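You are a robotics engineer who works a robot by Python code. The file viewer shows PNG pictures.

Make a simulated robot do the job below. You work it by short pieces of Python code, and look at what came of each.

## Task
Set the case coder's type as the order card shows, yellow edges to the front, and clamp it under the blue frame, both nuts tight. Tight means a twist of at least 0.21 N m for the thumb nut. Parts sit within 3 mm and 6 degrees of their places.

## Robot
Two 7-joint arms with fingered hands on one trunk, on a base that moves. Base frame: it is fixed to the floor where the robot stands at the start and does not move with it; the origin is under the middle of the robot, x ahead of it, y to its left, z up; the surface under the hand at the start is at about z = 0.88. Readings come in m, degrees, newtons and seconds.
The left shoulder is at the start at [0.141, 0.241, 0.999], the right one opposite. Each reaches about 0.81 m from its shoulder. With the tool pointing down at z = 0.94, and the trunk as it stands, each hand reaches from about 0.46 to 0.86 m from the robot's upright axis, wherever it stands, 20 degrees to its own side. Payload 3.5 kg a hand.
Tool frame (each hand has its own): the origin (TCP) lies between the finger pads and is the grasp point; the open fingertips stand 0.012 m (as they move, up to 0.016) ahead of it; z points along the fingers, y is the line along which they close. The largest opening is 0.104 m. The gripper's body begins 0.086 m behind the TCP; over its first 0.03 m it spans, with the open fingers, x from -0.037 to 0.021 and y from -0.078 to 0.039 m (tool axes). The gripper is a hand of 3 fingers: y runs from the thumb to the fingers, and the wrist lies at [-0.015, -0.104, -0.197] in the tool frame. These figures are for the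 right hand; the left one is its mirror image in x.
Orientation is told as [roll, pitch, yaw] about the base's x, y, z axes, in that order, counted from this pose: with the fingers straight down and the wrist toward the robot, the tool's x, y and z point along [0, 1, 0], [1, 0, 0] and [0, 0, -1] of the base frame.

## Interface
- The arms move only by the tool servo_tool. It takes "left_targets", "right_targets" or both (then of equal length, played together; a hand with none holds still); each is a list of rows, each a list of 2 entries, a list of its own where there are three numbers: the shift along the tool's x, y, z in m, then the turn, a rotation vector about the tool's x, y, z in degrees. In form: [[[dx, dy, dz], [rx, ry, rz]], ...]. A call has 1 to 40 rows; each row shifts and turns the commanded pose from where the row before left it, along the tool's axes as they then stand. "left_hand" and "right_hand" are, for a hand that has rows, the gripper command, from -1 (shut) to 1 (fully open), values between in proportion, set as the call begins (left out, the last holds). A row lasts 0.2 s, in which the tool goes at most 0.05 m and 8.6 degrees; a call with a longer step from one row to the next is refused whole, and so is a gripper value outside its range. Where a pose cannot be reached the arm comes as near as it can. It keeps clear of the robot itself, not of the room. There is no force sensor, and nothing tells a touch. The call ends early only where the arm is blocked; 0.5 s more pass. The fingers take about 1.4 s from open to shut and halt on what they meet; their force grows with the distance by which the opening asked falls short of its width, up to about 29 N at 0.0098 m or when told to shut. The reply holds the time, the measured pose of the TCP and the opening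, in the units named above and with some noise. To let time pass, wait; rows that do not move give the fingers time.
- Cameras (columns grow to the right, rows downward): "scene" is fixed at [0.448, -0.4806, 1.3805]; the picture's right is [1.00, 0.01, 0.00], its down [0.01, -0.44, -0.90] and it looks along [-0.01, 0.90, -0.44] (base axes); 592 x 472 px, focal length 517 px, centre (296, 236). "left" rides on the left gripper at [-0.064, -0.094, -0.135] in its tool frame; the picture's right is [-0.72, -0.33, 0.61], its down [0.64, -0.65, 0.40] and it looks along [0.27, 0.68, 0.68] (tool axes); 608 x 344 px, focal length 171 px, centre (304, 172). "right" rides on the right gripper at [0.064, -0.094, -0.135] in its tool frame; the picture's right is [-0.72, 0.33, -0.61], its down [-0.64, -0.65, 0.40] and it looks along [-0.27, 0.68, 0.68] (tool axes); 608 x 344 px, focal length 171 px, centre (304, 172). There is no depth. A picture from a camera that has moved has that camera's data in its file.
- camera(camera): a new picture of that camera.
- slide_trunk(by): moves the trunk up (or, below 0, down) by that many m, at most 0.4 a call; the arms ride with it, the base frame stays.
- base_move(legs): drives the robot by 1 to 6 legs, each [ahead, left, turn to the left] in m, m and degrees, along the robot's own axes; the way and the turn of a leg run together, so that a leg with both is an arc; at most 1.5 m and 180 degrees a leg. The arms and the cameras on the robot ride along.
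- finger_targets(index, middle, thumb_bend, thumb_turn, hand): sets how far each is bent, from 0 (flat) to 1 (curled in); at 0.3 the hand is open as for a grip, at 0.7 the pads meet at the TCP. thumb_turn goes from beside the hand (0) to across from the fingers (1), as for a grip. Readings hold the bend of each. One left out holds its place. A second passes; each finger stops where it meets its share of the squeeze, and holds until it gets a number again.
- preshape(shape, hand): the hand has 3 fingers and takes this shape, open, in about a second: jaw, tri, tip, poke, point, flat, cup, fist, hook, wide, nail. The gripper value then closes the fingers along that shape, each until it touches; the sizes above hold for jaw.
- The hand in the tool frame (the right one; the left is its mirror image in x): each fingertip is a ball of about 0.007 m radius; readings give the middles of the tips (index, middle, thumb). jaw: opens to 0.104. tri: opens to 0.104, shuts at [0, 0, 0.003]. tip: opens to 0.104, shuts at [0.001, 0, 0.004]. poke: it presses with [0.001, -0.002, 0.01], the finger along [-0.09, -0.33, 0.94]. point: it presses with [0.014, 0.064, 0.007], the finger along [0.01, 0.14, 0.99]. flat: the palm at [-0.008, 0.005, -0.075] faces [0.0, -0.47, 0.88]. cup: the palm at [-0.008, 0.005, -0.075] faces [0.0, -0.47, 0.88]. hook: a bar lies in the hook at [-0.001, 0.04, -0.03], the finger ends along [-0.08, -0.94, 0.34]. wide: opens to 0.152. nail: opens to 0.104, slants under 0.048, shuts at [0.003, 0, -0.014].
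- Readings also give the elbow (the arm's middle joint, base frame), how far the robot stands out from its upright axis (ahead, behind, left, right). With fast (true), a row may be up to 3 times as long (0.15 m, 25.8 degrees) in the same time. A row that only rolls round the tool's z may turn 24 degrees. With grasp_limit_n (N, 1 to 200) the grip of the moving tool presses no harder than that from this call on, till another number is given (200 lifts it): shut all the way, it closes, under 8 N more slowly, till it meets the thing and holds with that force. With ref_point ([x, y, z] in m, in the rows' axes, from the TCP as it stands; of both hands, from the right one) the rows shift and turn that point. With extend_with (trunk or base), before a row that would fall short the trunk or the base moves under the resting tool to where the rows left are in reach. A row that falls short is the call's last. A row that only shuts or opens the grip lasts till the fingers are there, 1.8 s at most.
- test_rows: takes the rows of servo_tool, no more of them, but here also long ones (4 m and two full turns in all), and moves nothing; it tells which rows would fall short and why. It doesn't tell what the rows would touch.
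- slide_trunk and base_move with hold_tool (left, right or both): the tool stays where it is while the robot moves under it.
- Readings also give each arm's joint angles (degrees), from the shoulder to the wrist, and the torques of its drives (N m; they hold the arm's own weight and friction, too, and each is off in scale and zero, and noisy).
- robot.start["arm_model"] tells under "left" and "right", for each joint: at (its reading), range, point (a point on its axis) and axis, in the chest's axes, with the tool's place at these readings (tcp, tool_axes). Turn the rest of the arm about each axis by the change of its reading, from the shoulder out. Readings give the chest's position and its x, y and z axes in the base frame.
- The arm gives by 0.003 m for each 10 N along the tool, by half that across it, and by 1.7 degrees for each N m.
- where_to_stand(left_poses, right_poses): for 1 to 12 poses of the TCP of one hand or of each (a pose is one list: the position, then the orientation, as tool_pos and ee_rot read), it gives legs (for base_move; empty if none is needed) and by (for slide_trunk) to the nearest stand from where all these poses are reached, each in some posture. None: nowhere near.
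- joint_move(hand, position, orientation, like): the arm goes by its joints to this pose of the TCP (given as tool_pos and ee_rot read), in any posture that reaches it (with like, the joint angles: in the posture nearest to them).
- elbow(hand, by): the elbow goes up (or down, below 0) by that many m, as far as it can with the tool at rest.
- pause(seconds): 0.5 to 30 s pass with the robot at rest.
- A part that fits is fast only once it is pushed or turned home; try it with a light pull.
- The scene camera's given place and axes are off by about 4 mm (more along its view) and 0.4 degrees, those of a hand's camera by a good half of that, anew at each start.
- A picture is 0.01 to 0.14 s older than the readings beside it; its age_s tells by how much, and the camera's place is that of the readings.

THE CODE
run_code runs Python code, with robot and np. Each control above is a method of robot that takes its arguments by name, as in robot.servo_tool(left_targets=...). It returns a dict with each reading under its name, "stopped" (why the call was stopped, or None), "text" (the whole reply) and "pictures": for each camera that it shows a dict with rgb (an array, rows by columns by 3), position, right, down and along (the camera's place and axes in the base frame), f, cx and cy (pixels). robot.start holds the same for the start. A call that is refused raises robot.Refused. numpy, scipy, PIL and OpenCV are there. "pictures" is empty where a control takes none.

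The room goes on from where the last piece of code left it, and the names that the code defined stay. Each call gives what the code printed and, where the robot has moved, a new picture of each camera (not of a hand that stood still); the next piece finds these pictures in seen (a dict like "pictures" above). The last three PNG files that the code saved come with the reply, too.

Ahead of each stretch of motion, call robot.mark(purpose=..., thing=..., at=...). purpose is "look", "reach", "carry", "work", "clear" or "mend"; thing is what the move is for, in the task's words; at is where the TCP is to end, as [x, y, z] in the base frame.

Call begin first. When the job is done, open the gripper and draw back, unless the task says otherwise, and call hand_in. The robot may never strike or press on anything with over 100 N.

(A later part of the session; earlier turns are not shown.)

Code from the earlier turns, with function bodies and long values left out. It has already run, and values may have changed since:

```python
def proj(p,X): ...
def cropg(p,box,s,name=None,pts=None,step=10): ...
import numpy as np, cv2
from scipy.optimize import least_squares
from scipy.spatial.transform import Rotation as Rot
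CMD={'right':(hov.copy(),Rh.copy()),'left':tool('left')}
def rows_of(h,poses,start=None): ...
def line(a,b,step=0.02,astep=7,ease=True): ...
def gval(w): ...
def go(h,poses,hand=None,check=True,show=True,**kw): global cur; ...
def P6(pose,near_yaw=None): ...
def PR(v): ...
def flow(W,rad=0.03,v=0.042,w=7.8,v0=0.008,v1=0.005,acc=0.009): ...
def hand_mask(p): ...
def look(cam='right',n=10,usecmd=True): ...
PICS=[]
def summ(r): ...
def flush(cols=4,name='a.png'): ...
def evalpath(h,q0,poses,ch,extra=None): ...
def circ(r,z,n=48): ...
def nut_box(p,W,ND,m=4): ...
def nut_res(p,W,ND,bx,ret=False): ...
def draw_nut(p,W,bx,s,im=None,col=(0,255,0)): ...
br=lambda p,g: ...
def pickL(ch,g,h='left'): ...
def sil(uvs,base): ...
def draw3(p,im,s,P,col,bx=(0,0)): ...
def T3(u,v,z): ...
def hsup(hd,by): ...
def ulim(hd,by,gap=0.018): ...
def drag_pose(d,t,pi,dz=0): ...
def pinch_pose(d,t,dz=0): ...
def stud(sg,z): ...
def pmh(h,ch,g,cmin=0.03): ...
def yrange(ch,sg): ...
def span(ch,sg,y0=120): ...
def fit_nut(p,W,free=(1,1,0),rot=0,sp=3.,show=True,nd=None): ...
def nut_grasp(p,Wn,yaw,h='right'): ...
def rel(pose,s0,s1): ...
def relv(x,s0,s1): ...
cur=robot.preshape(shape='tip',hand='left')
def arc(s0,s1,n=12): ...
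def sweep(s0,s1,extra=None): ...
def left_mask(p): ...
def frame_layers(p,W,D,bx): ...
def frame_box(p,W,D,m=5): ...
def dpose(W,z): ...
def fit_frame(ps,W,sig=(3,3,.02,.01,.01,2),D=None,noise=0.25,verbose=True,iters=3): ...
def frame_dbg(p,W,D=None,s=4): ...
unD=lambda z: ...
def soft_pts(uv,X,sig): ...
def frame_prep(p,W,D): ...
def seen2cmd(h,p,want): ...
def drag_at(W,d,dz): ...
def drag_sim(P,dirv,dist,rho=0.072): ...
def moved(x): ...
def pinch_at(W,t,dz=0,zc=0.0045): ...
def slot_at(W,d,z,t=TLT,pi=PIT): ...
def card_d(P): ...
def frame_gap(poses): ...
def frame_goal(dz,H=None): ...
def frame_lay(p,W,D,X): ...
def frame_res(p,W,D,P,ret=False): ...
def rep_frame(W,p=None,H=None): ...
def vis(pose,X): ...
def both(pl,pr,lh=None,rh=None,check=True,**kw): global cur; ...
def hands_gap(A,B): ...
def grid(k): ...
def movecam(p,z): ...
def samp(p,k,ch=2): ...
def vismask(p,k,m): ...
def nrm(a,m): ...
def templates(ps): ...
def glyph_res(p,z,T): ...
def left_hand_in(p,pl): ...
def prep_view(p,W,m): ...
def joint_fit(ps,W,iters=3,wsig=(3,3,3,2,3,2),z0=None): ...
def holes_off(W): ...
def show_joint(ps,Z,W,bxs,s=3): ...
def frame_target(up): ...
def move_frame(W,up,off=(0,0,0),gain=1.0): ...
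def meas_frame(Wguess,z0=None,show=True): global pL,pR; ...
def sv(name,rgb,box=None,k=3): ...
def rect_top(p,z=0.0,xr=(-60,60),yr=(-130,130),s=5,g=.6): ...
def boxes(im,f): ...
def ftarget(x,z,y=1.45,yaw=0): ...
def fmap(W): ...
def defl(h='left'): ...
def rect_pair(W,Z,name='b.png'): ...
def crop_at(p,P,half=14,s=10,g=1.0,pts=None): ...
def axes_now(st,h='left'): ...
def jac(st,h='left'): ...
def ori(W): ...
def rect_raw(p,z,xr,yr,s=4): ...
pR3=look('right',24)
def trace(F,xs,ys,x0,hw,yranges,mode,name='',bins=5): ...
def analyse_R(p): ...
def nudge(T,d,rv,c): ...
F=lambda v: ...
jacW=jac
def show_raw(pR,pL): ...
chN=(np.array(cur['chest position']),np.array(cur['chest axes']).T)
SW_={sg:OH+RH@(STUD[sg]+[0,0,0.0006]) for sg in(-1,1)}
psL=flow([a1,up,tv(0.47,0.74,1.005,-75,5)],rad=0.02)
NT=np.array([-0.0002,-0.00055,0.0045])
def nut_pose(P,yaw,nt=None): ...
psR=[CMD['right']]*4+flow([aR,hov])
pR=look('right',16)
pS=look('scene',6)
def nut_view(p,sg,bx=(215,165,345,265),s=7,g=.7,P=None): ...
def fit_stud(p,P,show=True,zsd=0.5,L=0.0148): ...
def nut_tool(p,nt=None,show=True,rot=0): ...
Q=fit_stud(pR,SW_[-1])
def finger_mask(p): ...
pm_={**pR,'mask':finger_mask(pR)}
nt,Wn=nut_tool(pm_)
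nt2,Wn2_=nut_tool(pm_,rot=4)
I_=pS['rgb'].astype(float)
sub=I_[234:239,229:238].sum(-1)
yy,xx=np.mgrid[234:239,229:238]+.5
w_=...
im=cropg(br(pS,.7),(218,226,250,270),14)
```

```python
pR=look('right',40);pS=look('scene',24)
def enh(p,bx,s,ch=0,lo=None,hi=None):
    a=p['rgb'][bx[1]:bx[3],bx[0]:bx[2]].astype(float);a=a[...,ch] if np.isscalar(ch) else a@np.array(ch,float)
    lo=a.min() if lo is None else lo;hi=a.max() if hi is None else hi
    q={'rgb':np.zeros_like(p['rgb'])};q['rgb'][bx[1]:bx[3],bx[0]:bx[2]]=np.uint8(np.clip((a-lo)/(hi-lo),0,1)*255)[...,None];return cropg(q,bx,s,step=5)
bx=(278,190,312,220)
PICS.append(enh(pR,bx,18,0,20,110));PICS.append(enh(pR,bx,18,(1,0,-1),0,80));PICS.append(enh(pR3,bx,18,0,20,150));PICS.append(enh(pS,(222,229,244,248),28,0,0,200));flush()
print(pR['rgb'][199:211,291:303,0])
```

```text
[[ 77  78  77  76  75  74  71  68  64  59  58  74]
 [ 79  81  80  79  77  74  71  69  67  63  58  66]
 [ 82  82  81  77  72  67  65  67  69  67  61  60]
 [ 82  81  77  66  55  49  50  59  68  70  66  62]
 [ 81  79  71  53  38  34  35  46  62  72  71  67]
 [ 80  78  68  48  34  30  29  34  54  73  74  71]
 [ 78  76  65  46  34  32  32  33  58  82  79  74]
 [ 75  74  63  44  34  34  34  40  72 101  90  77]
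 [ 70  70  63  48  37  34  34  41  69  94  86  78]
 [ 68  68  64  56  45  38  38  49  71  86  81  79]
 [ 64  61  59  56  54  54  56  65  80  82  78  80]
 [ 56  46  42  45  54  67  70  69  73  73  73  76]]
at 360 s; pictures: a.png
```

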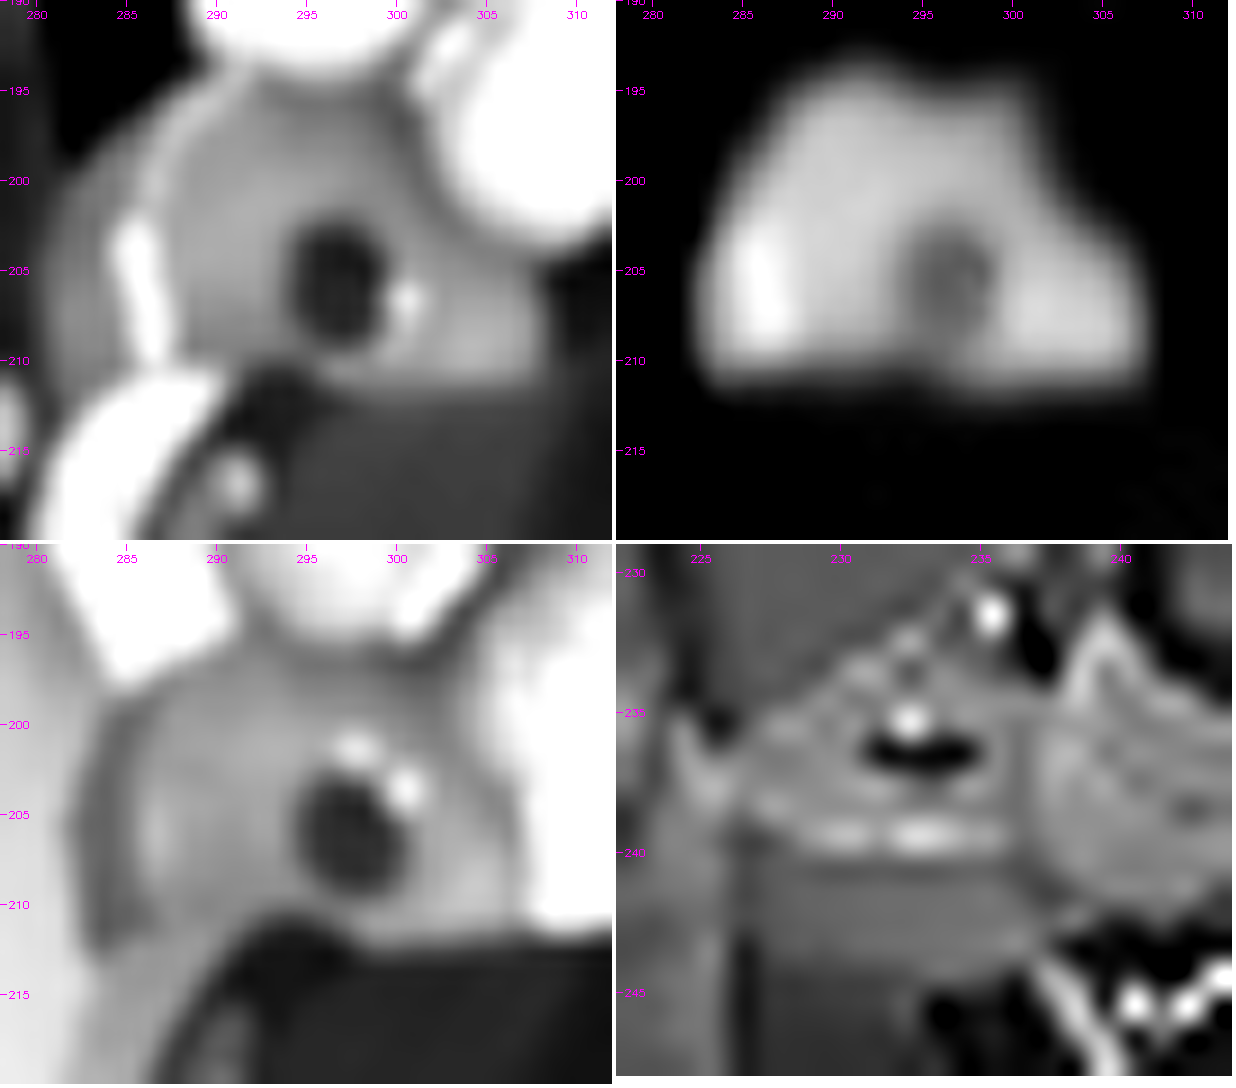

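```python
Q=fit_stud(pR,SW_[-1]);uvQ=proj(pR,Q-[0,0,0.007])
def solve_nut(pR,uvH,uvQ,Q0,pS=None,sH=None,sQx=None,sQr=None,nt0=None,sd=(.6,.5,1.)):
    nt0=NT if nt0 is None else nt0
    def un(z): return pR['tp']+pR['tR']@(nt0+z[:3]*1e-3),Q0+z[3:6]*1e-3
    def f(z):
        N,Q=un(z);H=N+[0,0,0.00245];r=[z[:3]/sd,z[3:6]/[2,2,.6],(proj(pR,H)-uvH)/.25,(proj(pR,Q-[0,0,.007])-uvQ)/.2,z[6:]/3]
        if pS is not None: r+=[(proj(pS,H)+z[6:]-sH)/.2,[(proj(pS,Q-[0,0,.008])[0]+z[6]-sQx)/.12,(proj(pS,Q)[1]+z[7]-sQr)/.35]]
        return np.concatenate(r)
    r=least_squares(f,np.zeros(8));N,Q=un(r.x);print('nut in tool',((nt0*1e3)+r.x[:3]).round(2),'stud change',r.x[3:6].round(2),'res',r.fun.round(1),'\nnut - stud',((N-Q)*1e3).round(2));return N,Q,nt0+r.x[:3]*1e-3
solve_nut(pR,(296.9,205.9),uvQ,SW_[-1])
N,Q,nt=solve_nut(pR,(296.9,205.9),uvQ,SW_[-1],pS,(232.9,236.6),233.3,255.9)
print('fused - cmd',((pR['tp']-CMD['right'][0])*1e3).round(2),np.degrees(Rot.from_matrix(pR['tR']@CMD['right'][1].T).as_rotvec()).round(2))
```

```text
stud change [-0.73 -0.24  0.04] rms 9.8
nut in tool [-1.24 -0.77  3.78] stud change [-0.73 -0.22  0.02] res [-1.7 -0.4 -0.7 -0.4 -0.1  0.  -0.6 -0.5 -0.   0.   0.   0. ] 
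nut - stud [ 1.21  1.06 37.47]
nut in tool [-1.24 -0.9   3.75] stud change [-0.86 -0.18 -0.03] res [-1.7 -0.7 -0.7 -0.4 -0.1 -0.1 -0.7 -0.2  0.2 -0.4  0.2  0.1 -0.7 -0.2  0.4  0.4] 
nut - stud [ 1.47  0.98 37.54]
fused - cmd [-0.06 -0.08 -0.49] [-0.07 -0.08 -0.08]
at 360 s; pictures: none, as the robot has not moved
```

```python
NT=nt.copy();QS={-1:Q.copy()}
bias=pR['tp']-CMD['right'][0];bias[2]=0
tgt=nut_pose(Q-bias+[0,0,0.002],138)
robot.mark(purpose='carry',thing='thumb nut',at=F(tgt[:3]))
a_=P6(CMD['right'],138)
go('right',flow([a_,np.r_[tgt[:2],tgt[2]+0.012,tgt[3:]],tgt],rad=0.008,v=0.012,v0=0.004,v1=0.002,acc=0.004));defl('right')
pR=look('right',24);pS=look('scene',16)
PICS.append(nut_view(pR,-1,(255,180,325,235),10,P=Q));PICS.append(cropg(br(pS,.7),(215,235,255,275),14));flush()
```

```text
t 361.2 stop None right [0.443 0.218 0.94 ] err mm [ 0.  -0.  -1.8] deg [-0.2 -0.3 -0.3] w 0.0201 q [98, 47, -76, 88, 124, -100, -86] elbow [ 0.319 -0.014  1.09 ]
reading-cmd [ 0.03 -0.02 -1.78] [-0.27 -0.16 -0.3 ] [[0.0082, 0.0157, 0.0028], [-0.0095, 0.0156, 0.0033], [0.0008, -0.0184, 0.0031]]
at 361 s; pictures: scene, right, a.png
```

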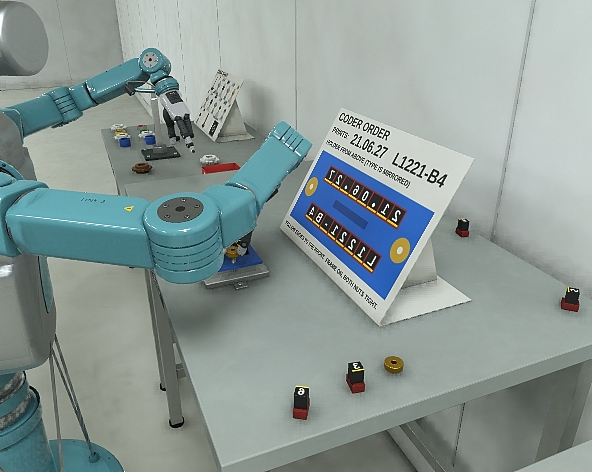

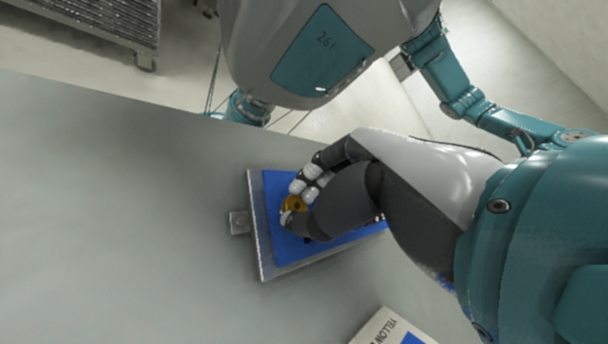

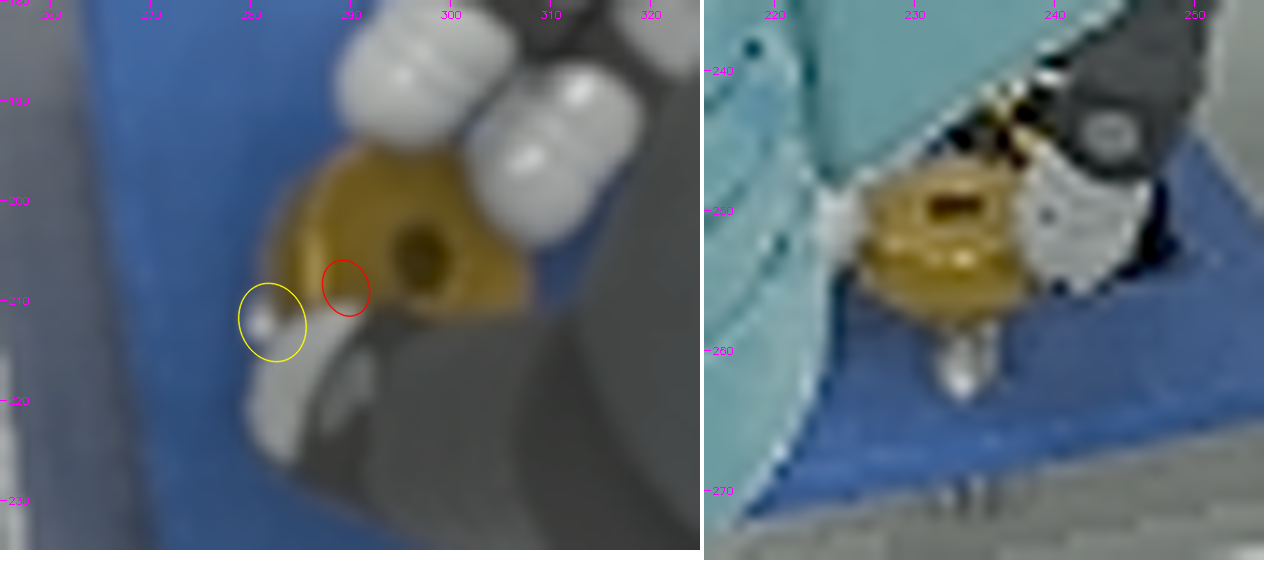

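```python
tq0=np.array(cur['right_joint torques']);print(tq0)
t1=tgt-[0,0,0.004,0,0,0]
robot.mark(purpose='carry',thing='thumb nut',at=F(t1[:3]))
go('right',line(CMD['right'],PR(t1),step=0.002));defl('right');print(cur['right_joint torques'])
pR=look('right',16);pS=look('scene',16)
PICS.append(nut_view(pR,-1,(255,180,325,235),10,P=Q));PICS.append(cropg(br(pS,.7),(215,235,255,275),14));flush()
```

```text
[12.76  1.06  6.01  0.11  0.58  0.1   0.01]
t 362.2 stop None right [0.445 0.217 0.938] err mm [ 1.6  0.4 -0.3] deg [-0.2 -0.3 -0.3] w 0.0201 q [98, 47, -76, 88, 123, -100, -86] elbow [ 0.317 -0.016  1.088]
reading-cmd [ 1.66 -0.28 -0.28] [-0.27 -0.16 -0.3 ] [[0.0082, 0.0157, 0.0028], [-0.0095, 0.0156, 0.0033], [0.0008, -0.0184, 0.0031]]
[12.81, 1.88, 6.04, 0.7, 0.6, 0.08, 0.04]
at 362 s; pictures: scene, right, a.png
```

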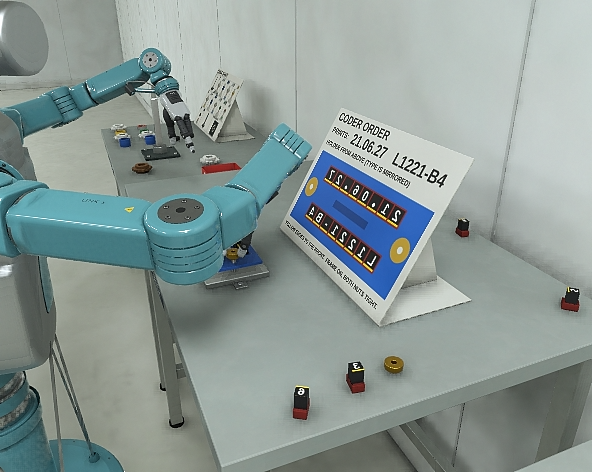

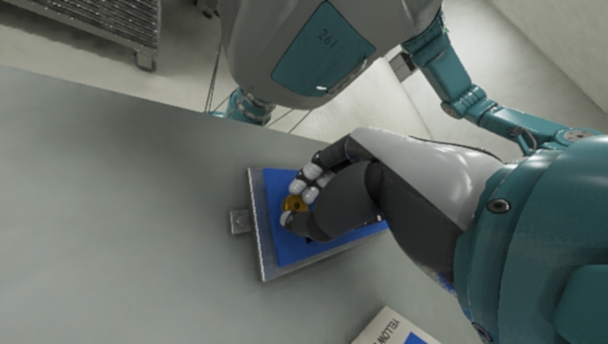

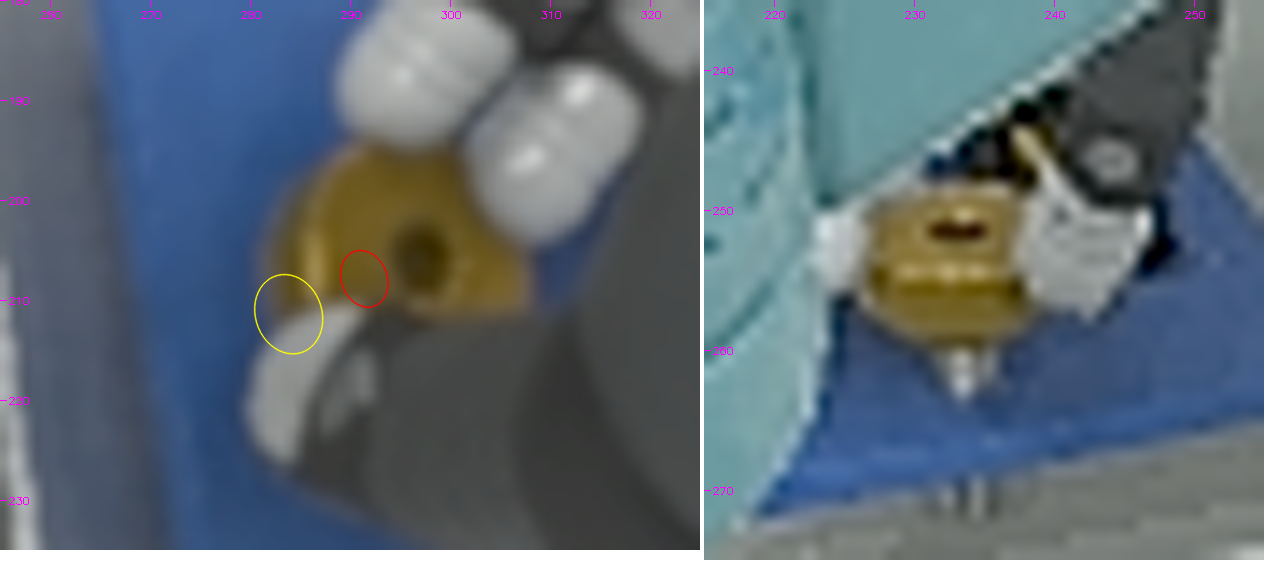

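```python
def fz(tq0,h='right'):
    ax,pt,tc=jacW(cur,h);s=-np.einsum('ij,ij->i',ax,np.cross(tc-pt,[0,0,1.]));w=1/np.array([.5,.5,.3,.3,.1,.07,.07])**2;d=np.array(cur[h+'_joint torques'])-tq0
    return float((s*d*w).sum()/(s*s*w).sum())
def hole_scene(pS,P):
    u,v=proj(pS,P);x0,y0=int(u)-4,int(v)-3;sub=pS['rgb'][y0:y0+7,x0:x0+9].astype(float)[...,:2].sum(-1);w=np.maximum(np.median(sub)-50-sub,0);yy,xx=np.mgrid[y0:y0+7,x0:x0+9]+.5
    return np.array([(w*xx).sum(),(w*yy).sum()])/max(w.sum(),1e-6)
tq0=(tq0+np.array(cur['right_joint torques']))/2
depth=0.002
for i_ in range(3):
    depth+=0.003;t1=nut_pose(Q-bias-[0,0,depth],138)
    robot.mark(purpose='carry',thing='thumb nut',at=F(t1[:3]))
    go('right',line(CMD['right'],PR(t1),step=0.0025),show=False);defl('right');f_=fz(tq0);pS=look('scene',10)
    print(depth,'Fz %.1f'%f_,cur['right_joint torques'],hole_scene(pS,Q+[0,0,0.0117-depth])-proj(pS,Q+[0,0,0.0117-depth]))
    if f_>2.0: break
pR=look('right',16)
PICS.append(nut_view(pR,-1,(255,180,325,235),10,P=Q));PICS.append(cropg(br(pS,.7),(215,235,255,275),14));flush()
```

```text
reading-cmd [ 1.08  0.4  -0.38] [-0.27 -0.16 -0.3 ] [[0.0082, 0.0157, 0.0028], [-0.0095, 0.0156, 0.0033], [0.0008, -0.0184, 0.0031]]
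0.005 Fz -0.5 [12.77, 1.68, 6.17, 0.26, 0.67, 0.11, 0.02] [ 1.0068 -0.1912]
reading-cmd [ 0.31 -0.9  -0.18] [-0.2  -0.23 -0.3 ] [[0.0082, 0.0157, 0.0028], [-0.0091, 0.0163, 0.0039], [0.0012, -0.0192, 0.0033]]
0.008 Fz 2.0 [11.73, 1.81, 5.36, 0.58, 0.47, 0.22, -0.02] [ 0.6106 -0.2737]
at 364 s; pictures: scene, right, a.png
```

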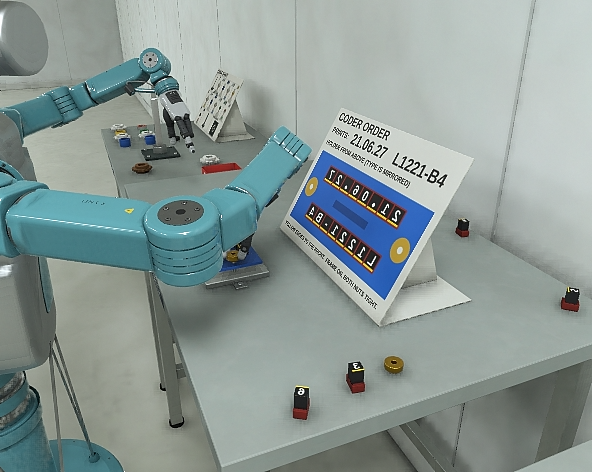

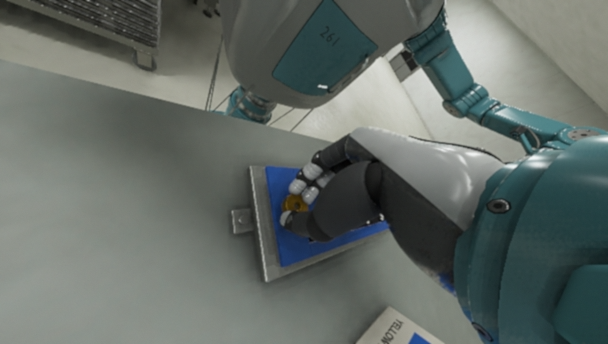

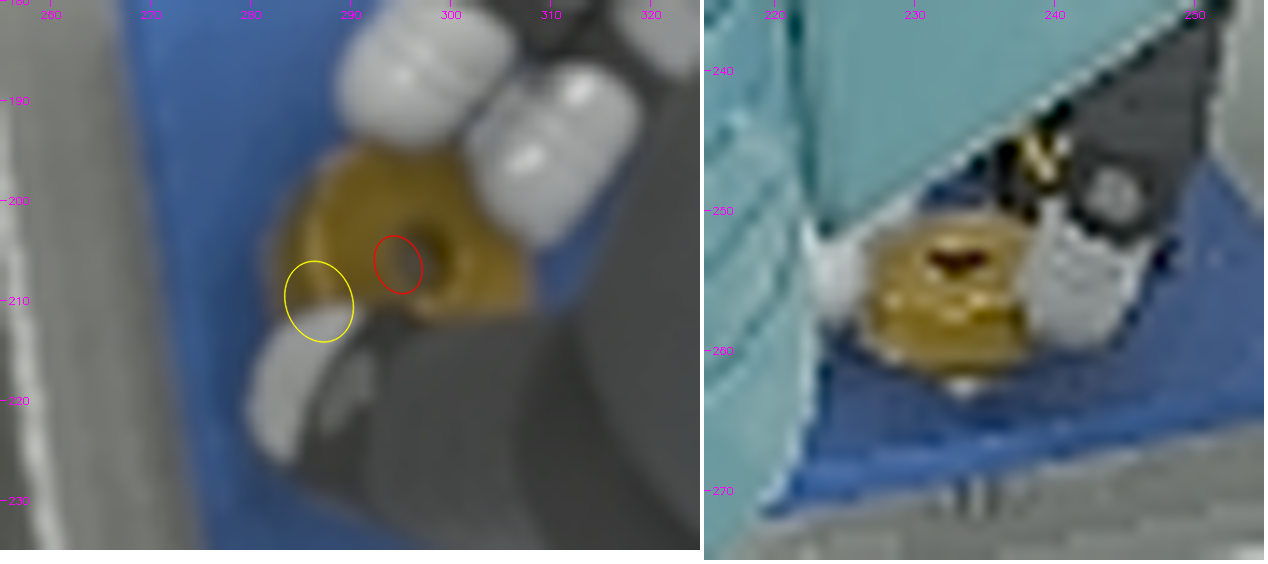

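```python
depth+=0.002;t1=nut_pose(Q-bias-[0,0,depth],138)
robot.mark(purpose='carry',thing='thumb nut',at=F(t1[:3]))
go('right',line(CMD['right'],PR(t1),step=0.0025),show=False);defl('right');f_=fz(tq0);pS=look('scene',10)
print(depth,'Fz %.1f'%f_,cur['right_joint torques'],hole_scene(pS,Q+[0,0,0.0117-depth])-proj(pS,Q+[0,0,0.0117-depth]))
pR=look('right',16)
PICS.append(nut_view(pR,-1,(255,180,325,235),10,P=Q));PICS.append(cropg(br(pS,.7),(215,235,255,275),14));flush()
```

```text
reading-cmd [ 0.21 -0.86  1.32] [-0.2  -0.23 -0.3 ] [[0.0082, 0.0157, 0.0028], [-0.0098, 0.0165, 0.0028], [0.0001, -0.0184, 0.0031]]
0.01 Fz 3.9 [10.81, 1.55, 5.14, 0.86, 0.22, 0.26, -0.01] [ 0.8001 -0.9587]
at 364 s; pictures: scene, a.png
```

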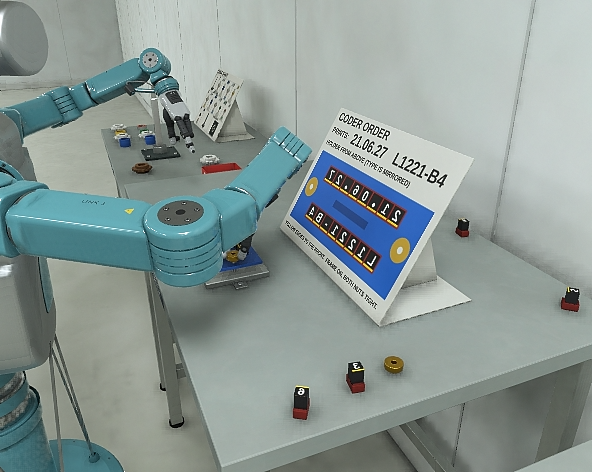

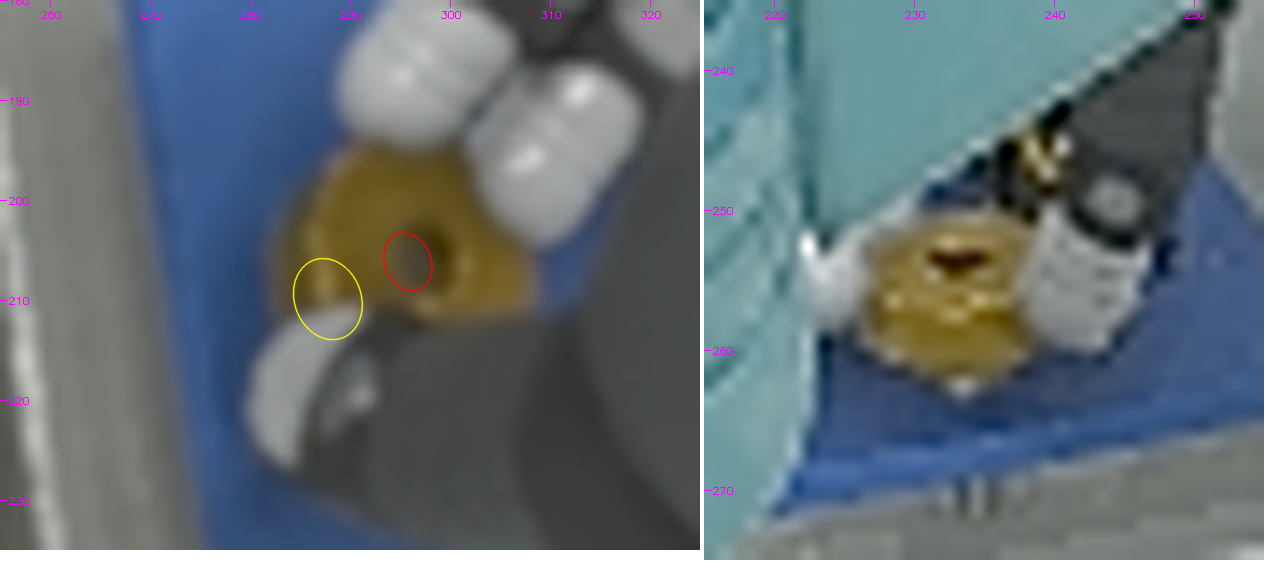

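```python
NTa=np.array([-0.0008,-0.0007,NT[2]])
a_=P6(CMD['right'],138);Rr_=CMD['right'][1];Pax=CMD['right'][0]+Rr_@(NTa+[0,0,0.00925])
n=21;s=np.arange(1,n+1)/n;vel=np.minimum(1,np.minimum(s*n+.5,(1-s)*n+1.2)/2.5);s=np.cumsum(vel)/vel.sum();print((np.diff(np.r_[0,s])*168).round(1))
n=23;s=np.arange(1,n+1)/n;vel=np.minimum(1,np.minimum(s*n+.2,(1-s)*n+1.)/2.5);s=np.cumsum(vel)/vel.sum();print((np.diff(np.r_[0,s])*168).round(1))
ps=[PR(nut_pose(Pax-[0,0,0.0004*x_],138-168*x_,NTa)) for x_ in s]
print(summ(evalpath('right',np.array(cur['right_joint angles']),ps,chN)))
for rows_,kw_ in(([[[0,0,0],[0,0,20]]]*3,{}),([[[0,0,0.0002],[0,0,20]]]*3,{}),([[[0,0,0],[0,0,20]]]*3,dict(ref_point=[0.001,0.001,0]))):
    try: print(robot.test_rows(right_targets=rows_,**kw_)['text'][:200])
    except Exception as e: print('ERR',e)
robot.mark(purpose='work',thing='thumb nut',at=F(ps[-1][0]))
go('right',ps);defl('right');print(cur['right_joint torques'])
pR=look('right',24);pS=look('scene',16)
PICS.append(nut_view(pR,-1,(255,180,325,235),10,P=Q));PICS.append(cropg(br(pS,.7),(215,235,255,275),14));flush()
```

```text
[5.1 8.4 8.4 8.4 8.4 8.4 8.4 8.4 8.4 8.4 8.4 8.4 8.4 8.4 8.4 8.4 8.4 8.4 8.4 7.4 4. ]
[3.7 6.9 7.8 7.8 7.8 7.8 7.8 7.8 7.8 7.8 7.8 7.8 7.8 7.8 7.8 7.8 7.8 7.8 7.8 7.8 7.8 6.2 3.1]
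arm 104 hand 132 self 169 margin 3(j6) err 0.0 rows 23 dq 12 q [102, 48, -83, 132, 59, -111, 111]
every row is in reach
right fingertips at the last pose, as now bent (base frame): [[0.305, 0.393, 0.926], [0.321, 0.397, 0.926], [0.32, 0.361, 0.927]]
every row is in reach
right fingertips at the last pose, as now bent (base frame): [[0.305, 0.393, 0.926], [0.321, 0.397, 0.926], [0.32, 0.361, 0.926]]
every row is in reach
right fingertips at the last pose, as now bent (base frame): [[0.305, 0.391, 0.926], [0.321, 0.396, 0.926], [0.32, 0.36, 0.927]]
t 369.1 stop None right [0.447 0.219 0.931] err mm [1.  1.5 1.5] deg [-0.  -0.2  0.2] w 0.0206 q [107, 48, -88, 132, 62, -108, 113] elbow [ 0.315 -0.021  1.115]
reading-cmd [1.56 0.98 1.52] [-0.1  -0.18  0.2 ] [[0.009, 0.0148, 0.0024], [-0.0088, 0.0156, 0.0045], [0.0018, -0.0186, 0.0029]]
[9.76, 1.8, 4.18, -0.18, 0.24, -1.13, -0.1]
at 369 s; pictures: scene, right, a.png
```

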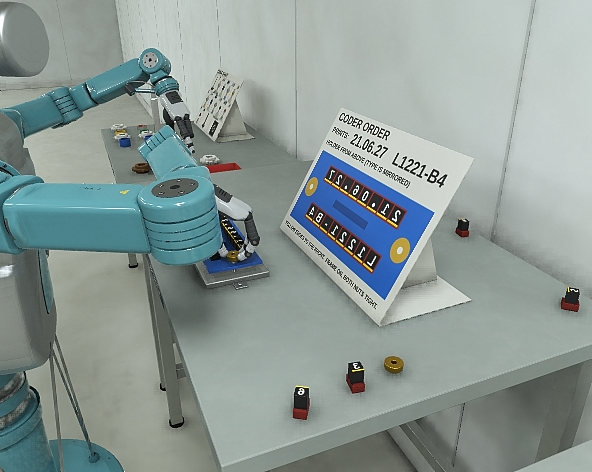

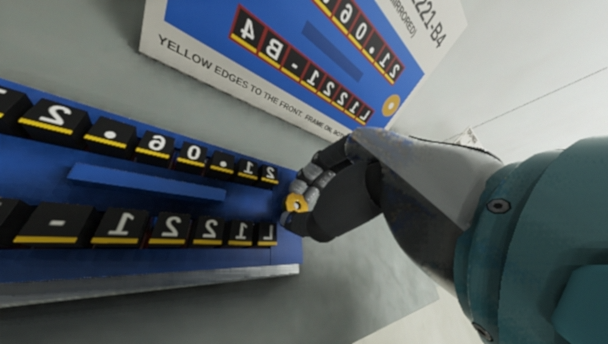

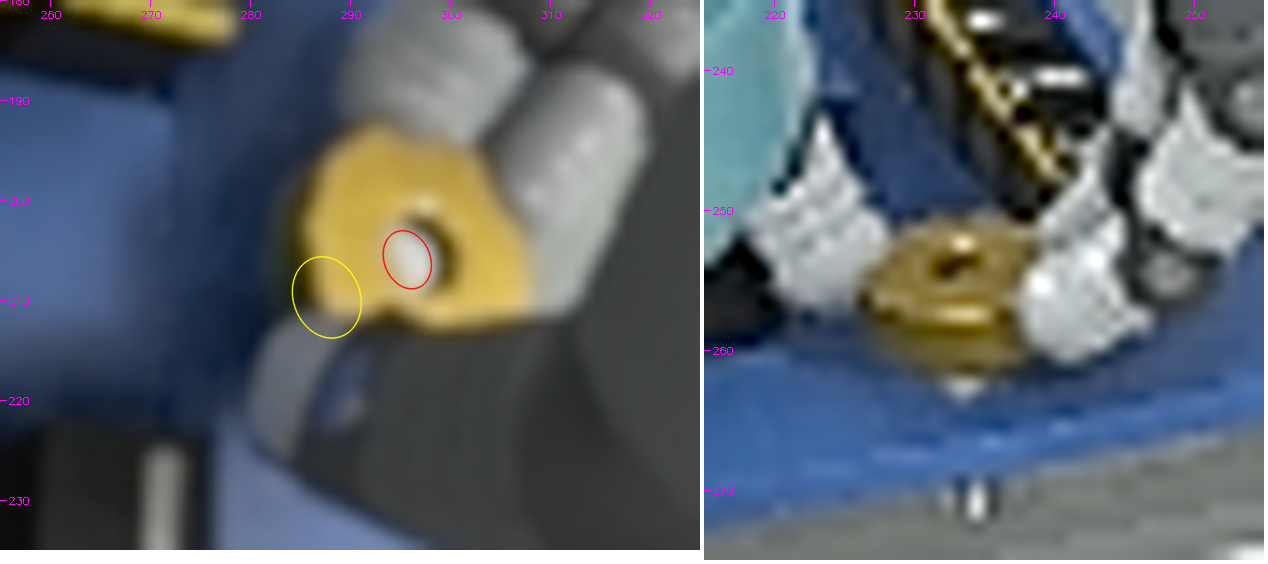

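```python
pS1=look('scene',30);pR1=look('right',30)
np.set_printoptions(linewidth=200)
print(pS1['rgb'][249:266,228:238,0].T)
print((pS1['rgb'][249:266,228:238,0].astype(int)-pS1['rgb'][249:266,228:238,2]).T)
bx=(280,190,312,218);PICS.append(enh(pR1,bx,18,2,0,220));PICS.append(enh(pR1,bx,18,0,0,255));PICS.append(cropg(br(pS1,.7),(222,246,246,268),24,step=5));flush()
print(pR1['rgb'][200:212,291:303,2])
```

```text
[[ 23  16  57 107  81  98 106 116  42  48  49  46  27  32  27  28  29]
 [ 20  23  85  93  96 101 103 124  87  50  54  49  37  35  30  30  31]
 [ 19  18 113  94 107 107 105 103 101  55  61  60  36  38  29  25  30]
 [ 18  59 103 114  74  58 110 104 124  60  68  66  47  45  27  31  34]
 [ 17  49 113 125  50  26 120 105 173  63  72  69  60  94  42  27  26]
 [ 16  45 110 237  37  81 120 101 200  67  76  76  47 147  75  24  23]
 [ 19  85 108 135  61  85 109 101 193  73  84  83  42 114  37  23  20]
 [ 31  81 114 107 120  96 105  99 111  73  86  87  50  44  26  21  14]
 [  4  59 109 101 103  93  91 110  44  55  64  78  29  42  29  23  11]
 [ 14   6 123  92  88  73 103 134  86  63  48  58  21  21  26  24  28]]
[[-48 -32  -2  26  48  61  69  63  42  33  20  -3 -33 -60 -73 -78 -82]
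 [-48 -27  11  45  63  70  73  70  58  43  33  14 -19 -53 -71 -76 -81]
 [-42 -15  27  58  67  69  72  73  66  53  43  29   0 -38 -65 -75 -80]
 [-36  -3  42  65  65  58  69  76  74  60  50  40  17 -20 -55 -72 -80]
 [-33   4  52  72  50  26  67  81  83  63  56  46  27  -7 -45 -69 -82]
 [-29   8  57  77  37  54  66  85  89  67  61  50  30  -4 -41 -67 -82]
 [-22   8  53  75  61  59  68  82  86  73  63  52  30  -7 -43 -68 -84]
 [-14   9  48  71  71  66  68  73  73  66  60  49  22 -16 -50 -69 -86]
 [ -3  15  47  68  69  62  58  54  44  47  47  38  10 -27 -55 -70 -87]
 [  2   6  41  57  56  44  33  23  20  22  26  20  -5 -33 -56 -71 -90]]
[[ 45  46  51  63  73  88 109  91  60  47  44  47]
 [ 45  46  57  68  61  55  69  63  57  56  50  47]
 [ 44  50  68  86  76  44  20  20  43  60  56  48]
 [ 46  58  87 124 140 117  68  18  17  42  54  50]
 [ 50  63  97 145 175 173 136  62   2  23  50  52]
 [ 50  64  95 141 178 192 174 100  13  15  43  51]
 [ 49  62  87 126 169 193 183 113  23  17  45  52]
 [ 47  56  73 103 149 181 170  95  13  19  48  53]
 [ 51  57  69  90 123 146 122  59  22  30  53  54]
 [ 63  62  66  77  96 105  81  56  50  50  58  60]
 [ 71  53  37  42  65  82  80  78  74  66  66  68]
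 [ 50  28   7   9  31  50  68  82  79  69  63  62]]
at 369 s; pictures: a.png
```

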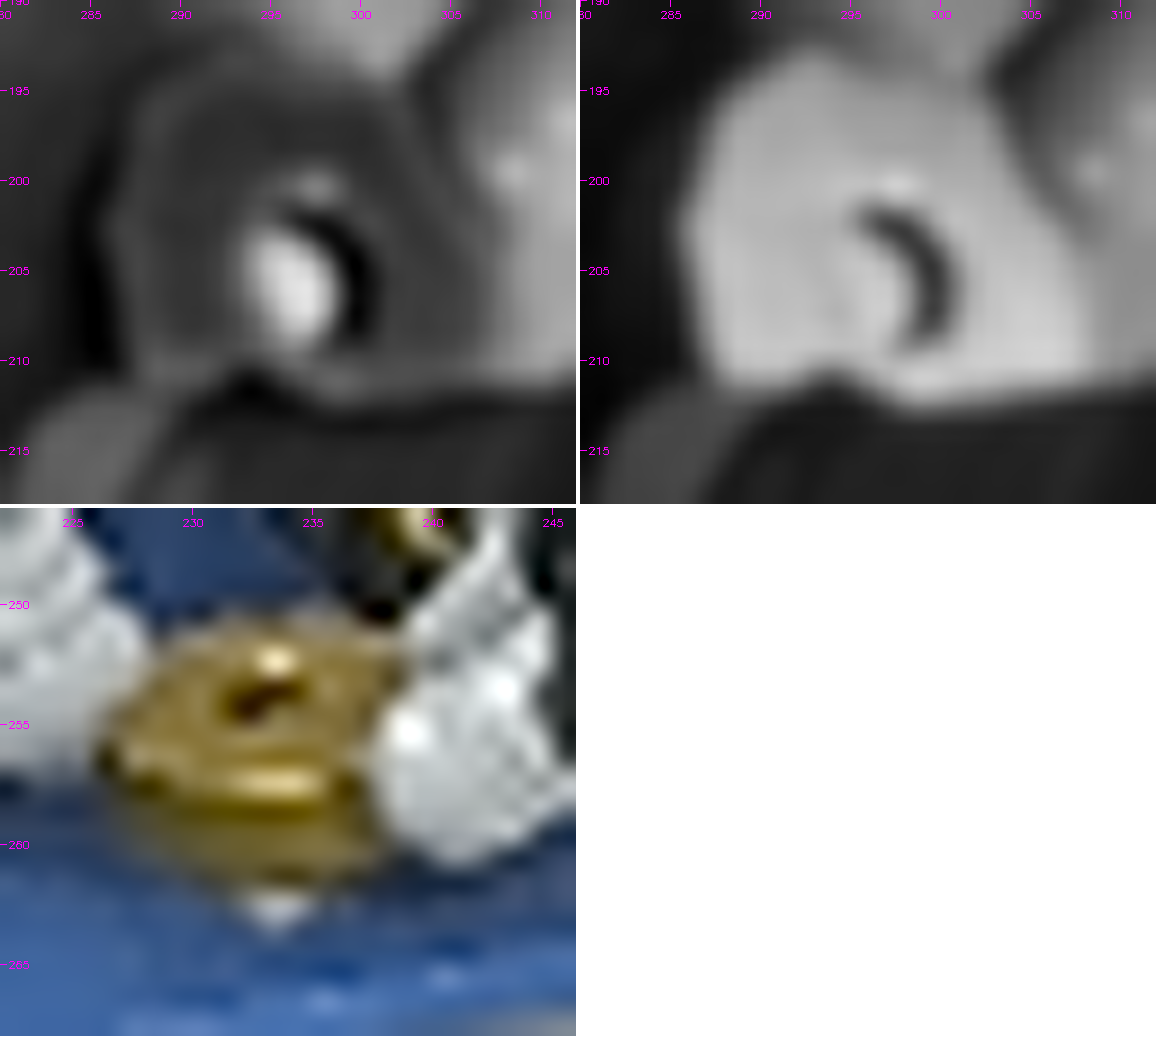

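```python
def prof(n,ramp=2.0):
    k=np.arange(n)+.5;vel=np.minimum(1,np.minimum(k,n-k)/ramp+0.1);return np.cumsum(vel)/vel.sum()
def back_poses(a,b,zup,n=10):
    """from 6-vector a to b: rise, swing, sink"""
    s=prof(n);out=[]
    for x in s:
        y=a[3]+(b[3]-a[3])*x;r=min(1,abs(y-a[3])/30+0.3);out.append(np.r_[a[:2]+(b[:2]-a[:2])*x,a[2]+(zup-a[2])*r,y,0,0])
    out[-1][2]=zup+(b[2]-zup)*0.3;out+=[np.r_[b[:2],zup+(b[2]-zup)*0.8,b[3:]],b.copy()]
    return [PR(v_) for v_ in out]
W_OPEN=0.031
a_=P6(CMD['right'],-30);ntop=Q[2]+0.003
b_=np.r_[Q[:2],ntop+0.0008,130,0,0]
ps=back_poses(a_,b_,0.9385);print(np.array([r_[0]+r_[1] for r_ in rows_of('right',ps)]).round(4))
robot.mark(purpose='work',thing='thumb nut',at=F(ps[-1][0]))
go('right',[CMD['right']],hand=gval(W_OPEN));print(cur['right_fingertips'])
pO1=look('right',16);pSo1=look('scene',16)
try: go('right',ps)
except robot.Refused as e: print('refused',e)
print(cur['right_fingertips'],cur['right_joint torques'])
pR=look('right',16);pS=look('scene',16)
PICS.append(nut_view(pO1,-1,(255,180,325,235),8,P=Q));PICS.append(nut_view(pR,-1,(255,180,325,235),8,P=Q));PICS.append(cropg(br(pSo1,.7),(215,235,255,275),14));PICS.append(cropg(br(pS,.7),(215,235,255,275),14));flush()
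```

```text
[[ -0.      -0.      -0.0045   0.       0.      -6.6667]
 [ -0.      -0.0001  -0.0041   0.       0.     -16.1905]
 [ -0.      -0.0001   0.       0.       0.     -19.0476]
 [ -0.      -0.0001   0.       0.       0.     -19.0476]
 [  0.      -0.0001   0.       0.       0.     -19.0476]
 [  0.      -0.0001   0.       0.       0.     -19.0476]
 [  0.0001  -0.       0.       0.       0.     -19.0476]
 [  0.0001  -0.       0.       0.       0.     -19.0476]
 [  0.0001   0.       0.       0.       0.     -16.1905]
 [  0.       0.       0.0022   0.       0.      -6.6667]
 [  0.       0.       0.0037   0.       0.       0.    ]
 [  0.       0.       0.0015   0.       0.       0.    ]]
t 370.4 stop None right [0.446 0.217 0.93 ] err mm [ 0.9 -0.8  0.4] deg [-0.3  0.   0.1] w 0.0302 q [107, 49, -88, 132, 62, -108, 113] elbow [ 0.315 -0.018  1.118]
[[0.0089, 0.0227, 0.0037], [-0.0079, 0.0215, 0.0035], [0.0003, -0.0238, 0.0034]]
refused row 2 steps farther than a row can; nothing moved
[[0.0089, 0.0227, 0.0037], [-0.0079, 0.0215, 0.0035], [0.0003, -0.0238, 0.0034]] [11.14, 0.43, 5.63, -0.34, -0.52, -0.15, 0.05]
at 370 s; pictures: scene, right, a.png
```

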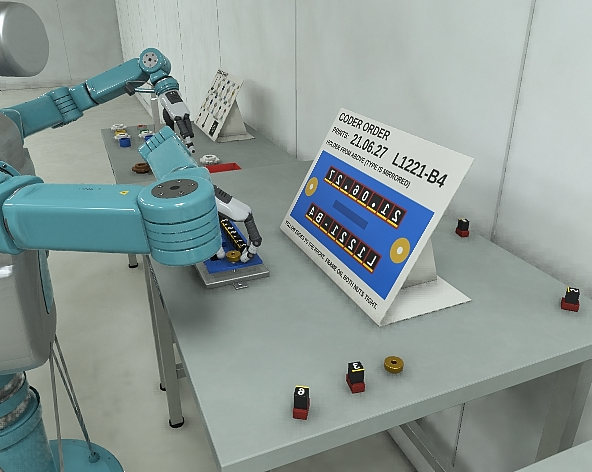

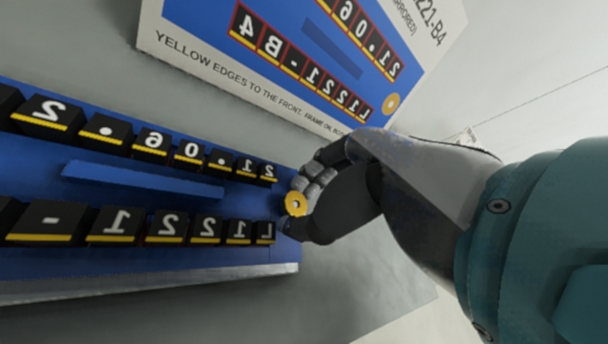

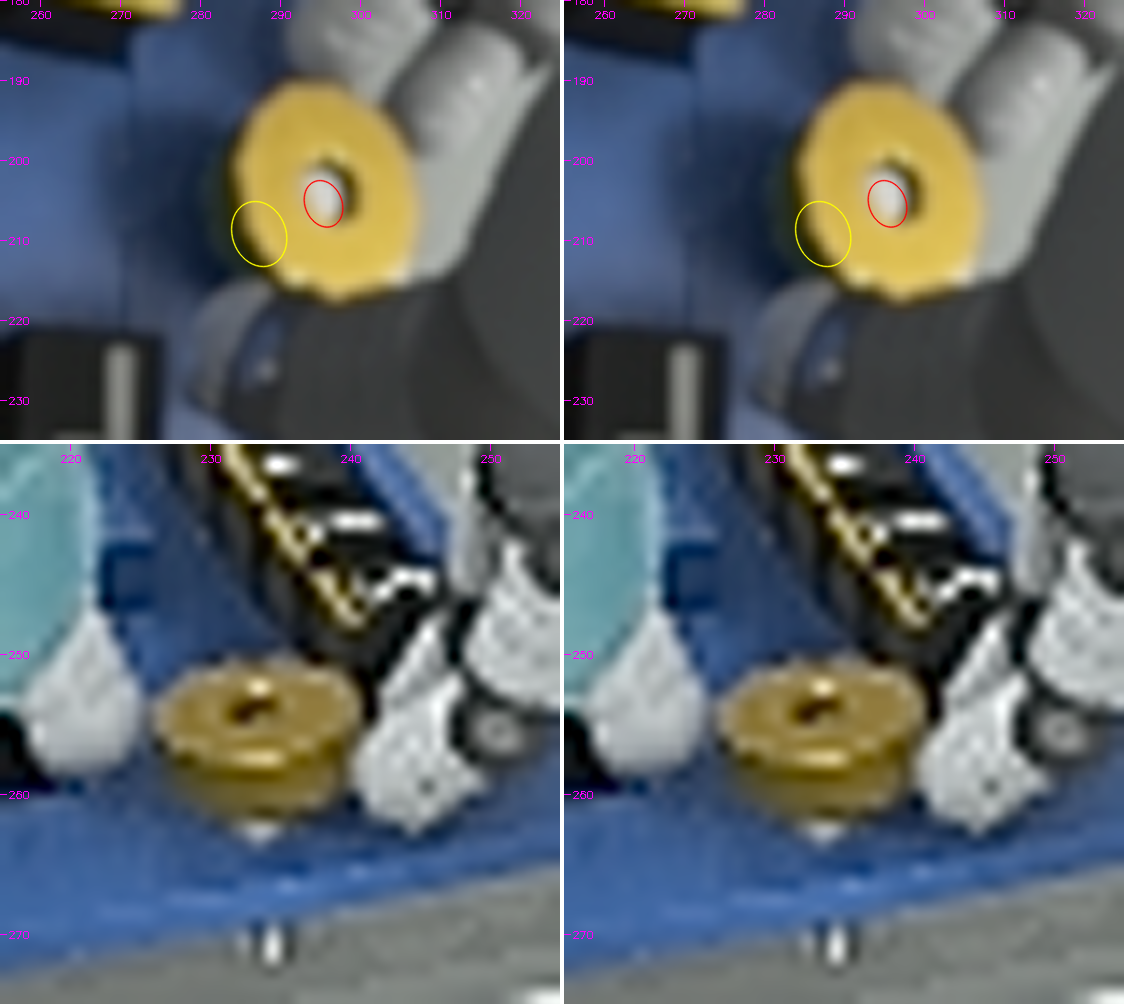

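```python
def back_poses(a,b,zup,step=22):
    sgn=np.sign(b[3]-a[3]);y1=a[3]+sgn*4;y2=y1+sgn*8.4;y4=b[3]-sgn*1.0;y3=y4-sgn*4;y2b=y3-sgn*8.4
    out=[np.r_[(a[:2]+b[:2])/2,a[2]+(zup-a[2])*.5,y1,0,0],np.r_[b[:2],zup,y2,0,0]]
    n=int(np.ceil(abs(y2b-y2)/step+0.6));w=np.ones(n);w[0]=w[-1]=.7
    out+=[np.r_[b[:2],zup,y2+(y2b-y2)*x,0,0] for x in np.cumsum(w)/w.sum()]
    out+=[np.r_[b[:2],zup,y3,0,0],np.r_[b[:2],zup+(b[2]-zup)*.55,y4,0,0],b.copy()]
    return [PR(v_) for v_ in out]
def turn_poses(a,y_end,dz,step=15):
    sgn=np.sign(y_end-a[3]);y1=a[3]+sgn*7;y2=y_end-sgn*7;n=int(np.ceil(abs(y2-y1)/step))
    out=[np.r_[a[:2],a[2]-dz*.6,y1,0,0]]+[np.r_[a[:2],a[2]-dz*.6,y1+(y2-y1)*(k+1)/n,0,0] for k in range(n)]+[np.r_[a[:2],a[2]-dz,y_end,0,0]]
    return [PR(v_) for v_ in out]
def stroke(xy,z,yh,yl,dz,lim=10,zup=0.9385,ya=None,back=True,release=True,step=15):
    b=np.r_[xy,z,yh,0,0];robot.mark(purpose='work',thing='thumb nut',at=F(b[:3]-[0,0,dz]))
    if back: go('right',back_poses(P6(CMD['right'],yl if ya is None else ya),b,zup),show=False)
    o={'hi':look('right',10)}
    go('right',[CMD['right']],hand=-1,grasp_limit_n=lim,show=False);o['grip']=look('right',10);print('grip',cur['right_width'],cur['right_fingertips'])
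    go('right',turn_poses(b,yl,dz,step));print(cur['right_fingertips'],cur['right_joint torques']);o['end']=look('right',10)
    if release:
        go('right',[CMD['right']],hand=gval(W_OPEN),show=False);o['open']=look('right',16);o['scene']=look('scene',16);print(cur['right_joint torques'])
    return o
ST=[{'open':pO1,'scene':pSo1}]
ST.append(stroke(Q[:2],ntop+0.0008,130,-30,0.001))
o_=ST[-1]
for k_ in('hi','grip','end','open'): PICS.append(nut_view(o_[k_],-1,(270,180,320,230),6,P=Q))
PICS.append(cropg(br(pSo1,.7),(215,240,255,275),14));PICS.append(cropg(br(o_['scene'],.7),(215,240,255,275),14));flush()
```

```text
grip 0.0204 [[0.009, 0.0171, 0.0042], [-0.0081, 0.0182, 0.0034], [0.0001, -0.0195, 0.0031]]
t 377.3 stop None right [0.445 0.218 0.931] err mm [0.3 0.3 0.7] deg [-0.2 -0.3 -0.1] w 0.0189 q [110, 48, -93, 132, 62, -106, 115] elbow [ 0.314 -0.021  1.131]
[[0.009, 0.0171, 0.0042], [-0.0092, 0.0159, 0.0041], [-0.0005, -0.0178, 0.0035]] [9.53, 0.27, 5.14, -0.14, -0.39, -0.31, 0.0]
[11.07, 0.49, 5.75, -0.25, -0.51, -0.18, 0.06]
at 378 s; pictures: scene, a.png
```

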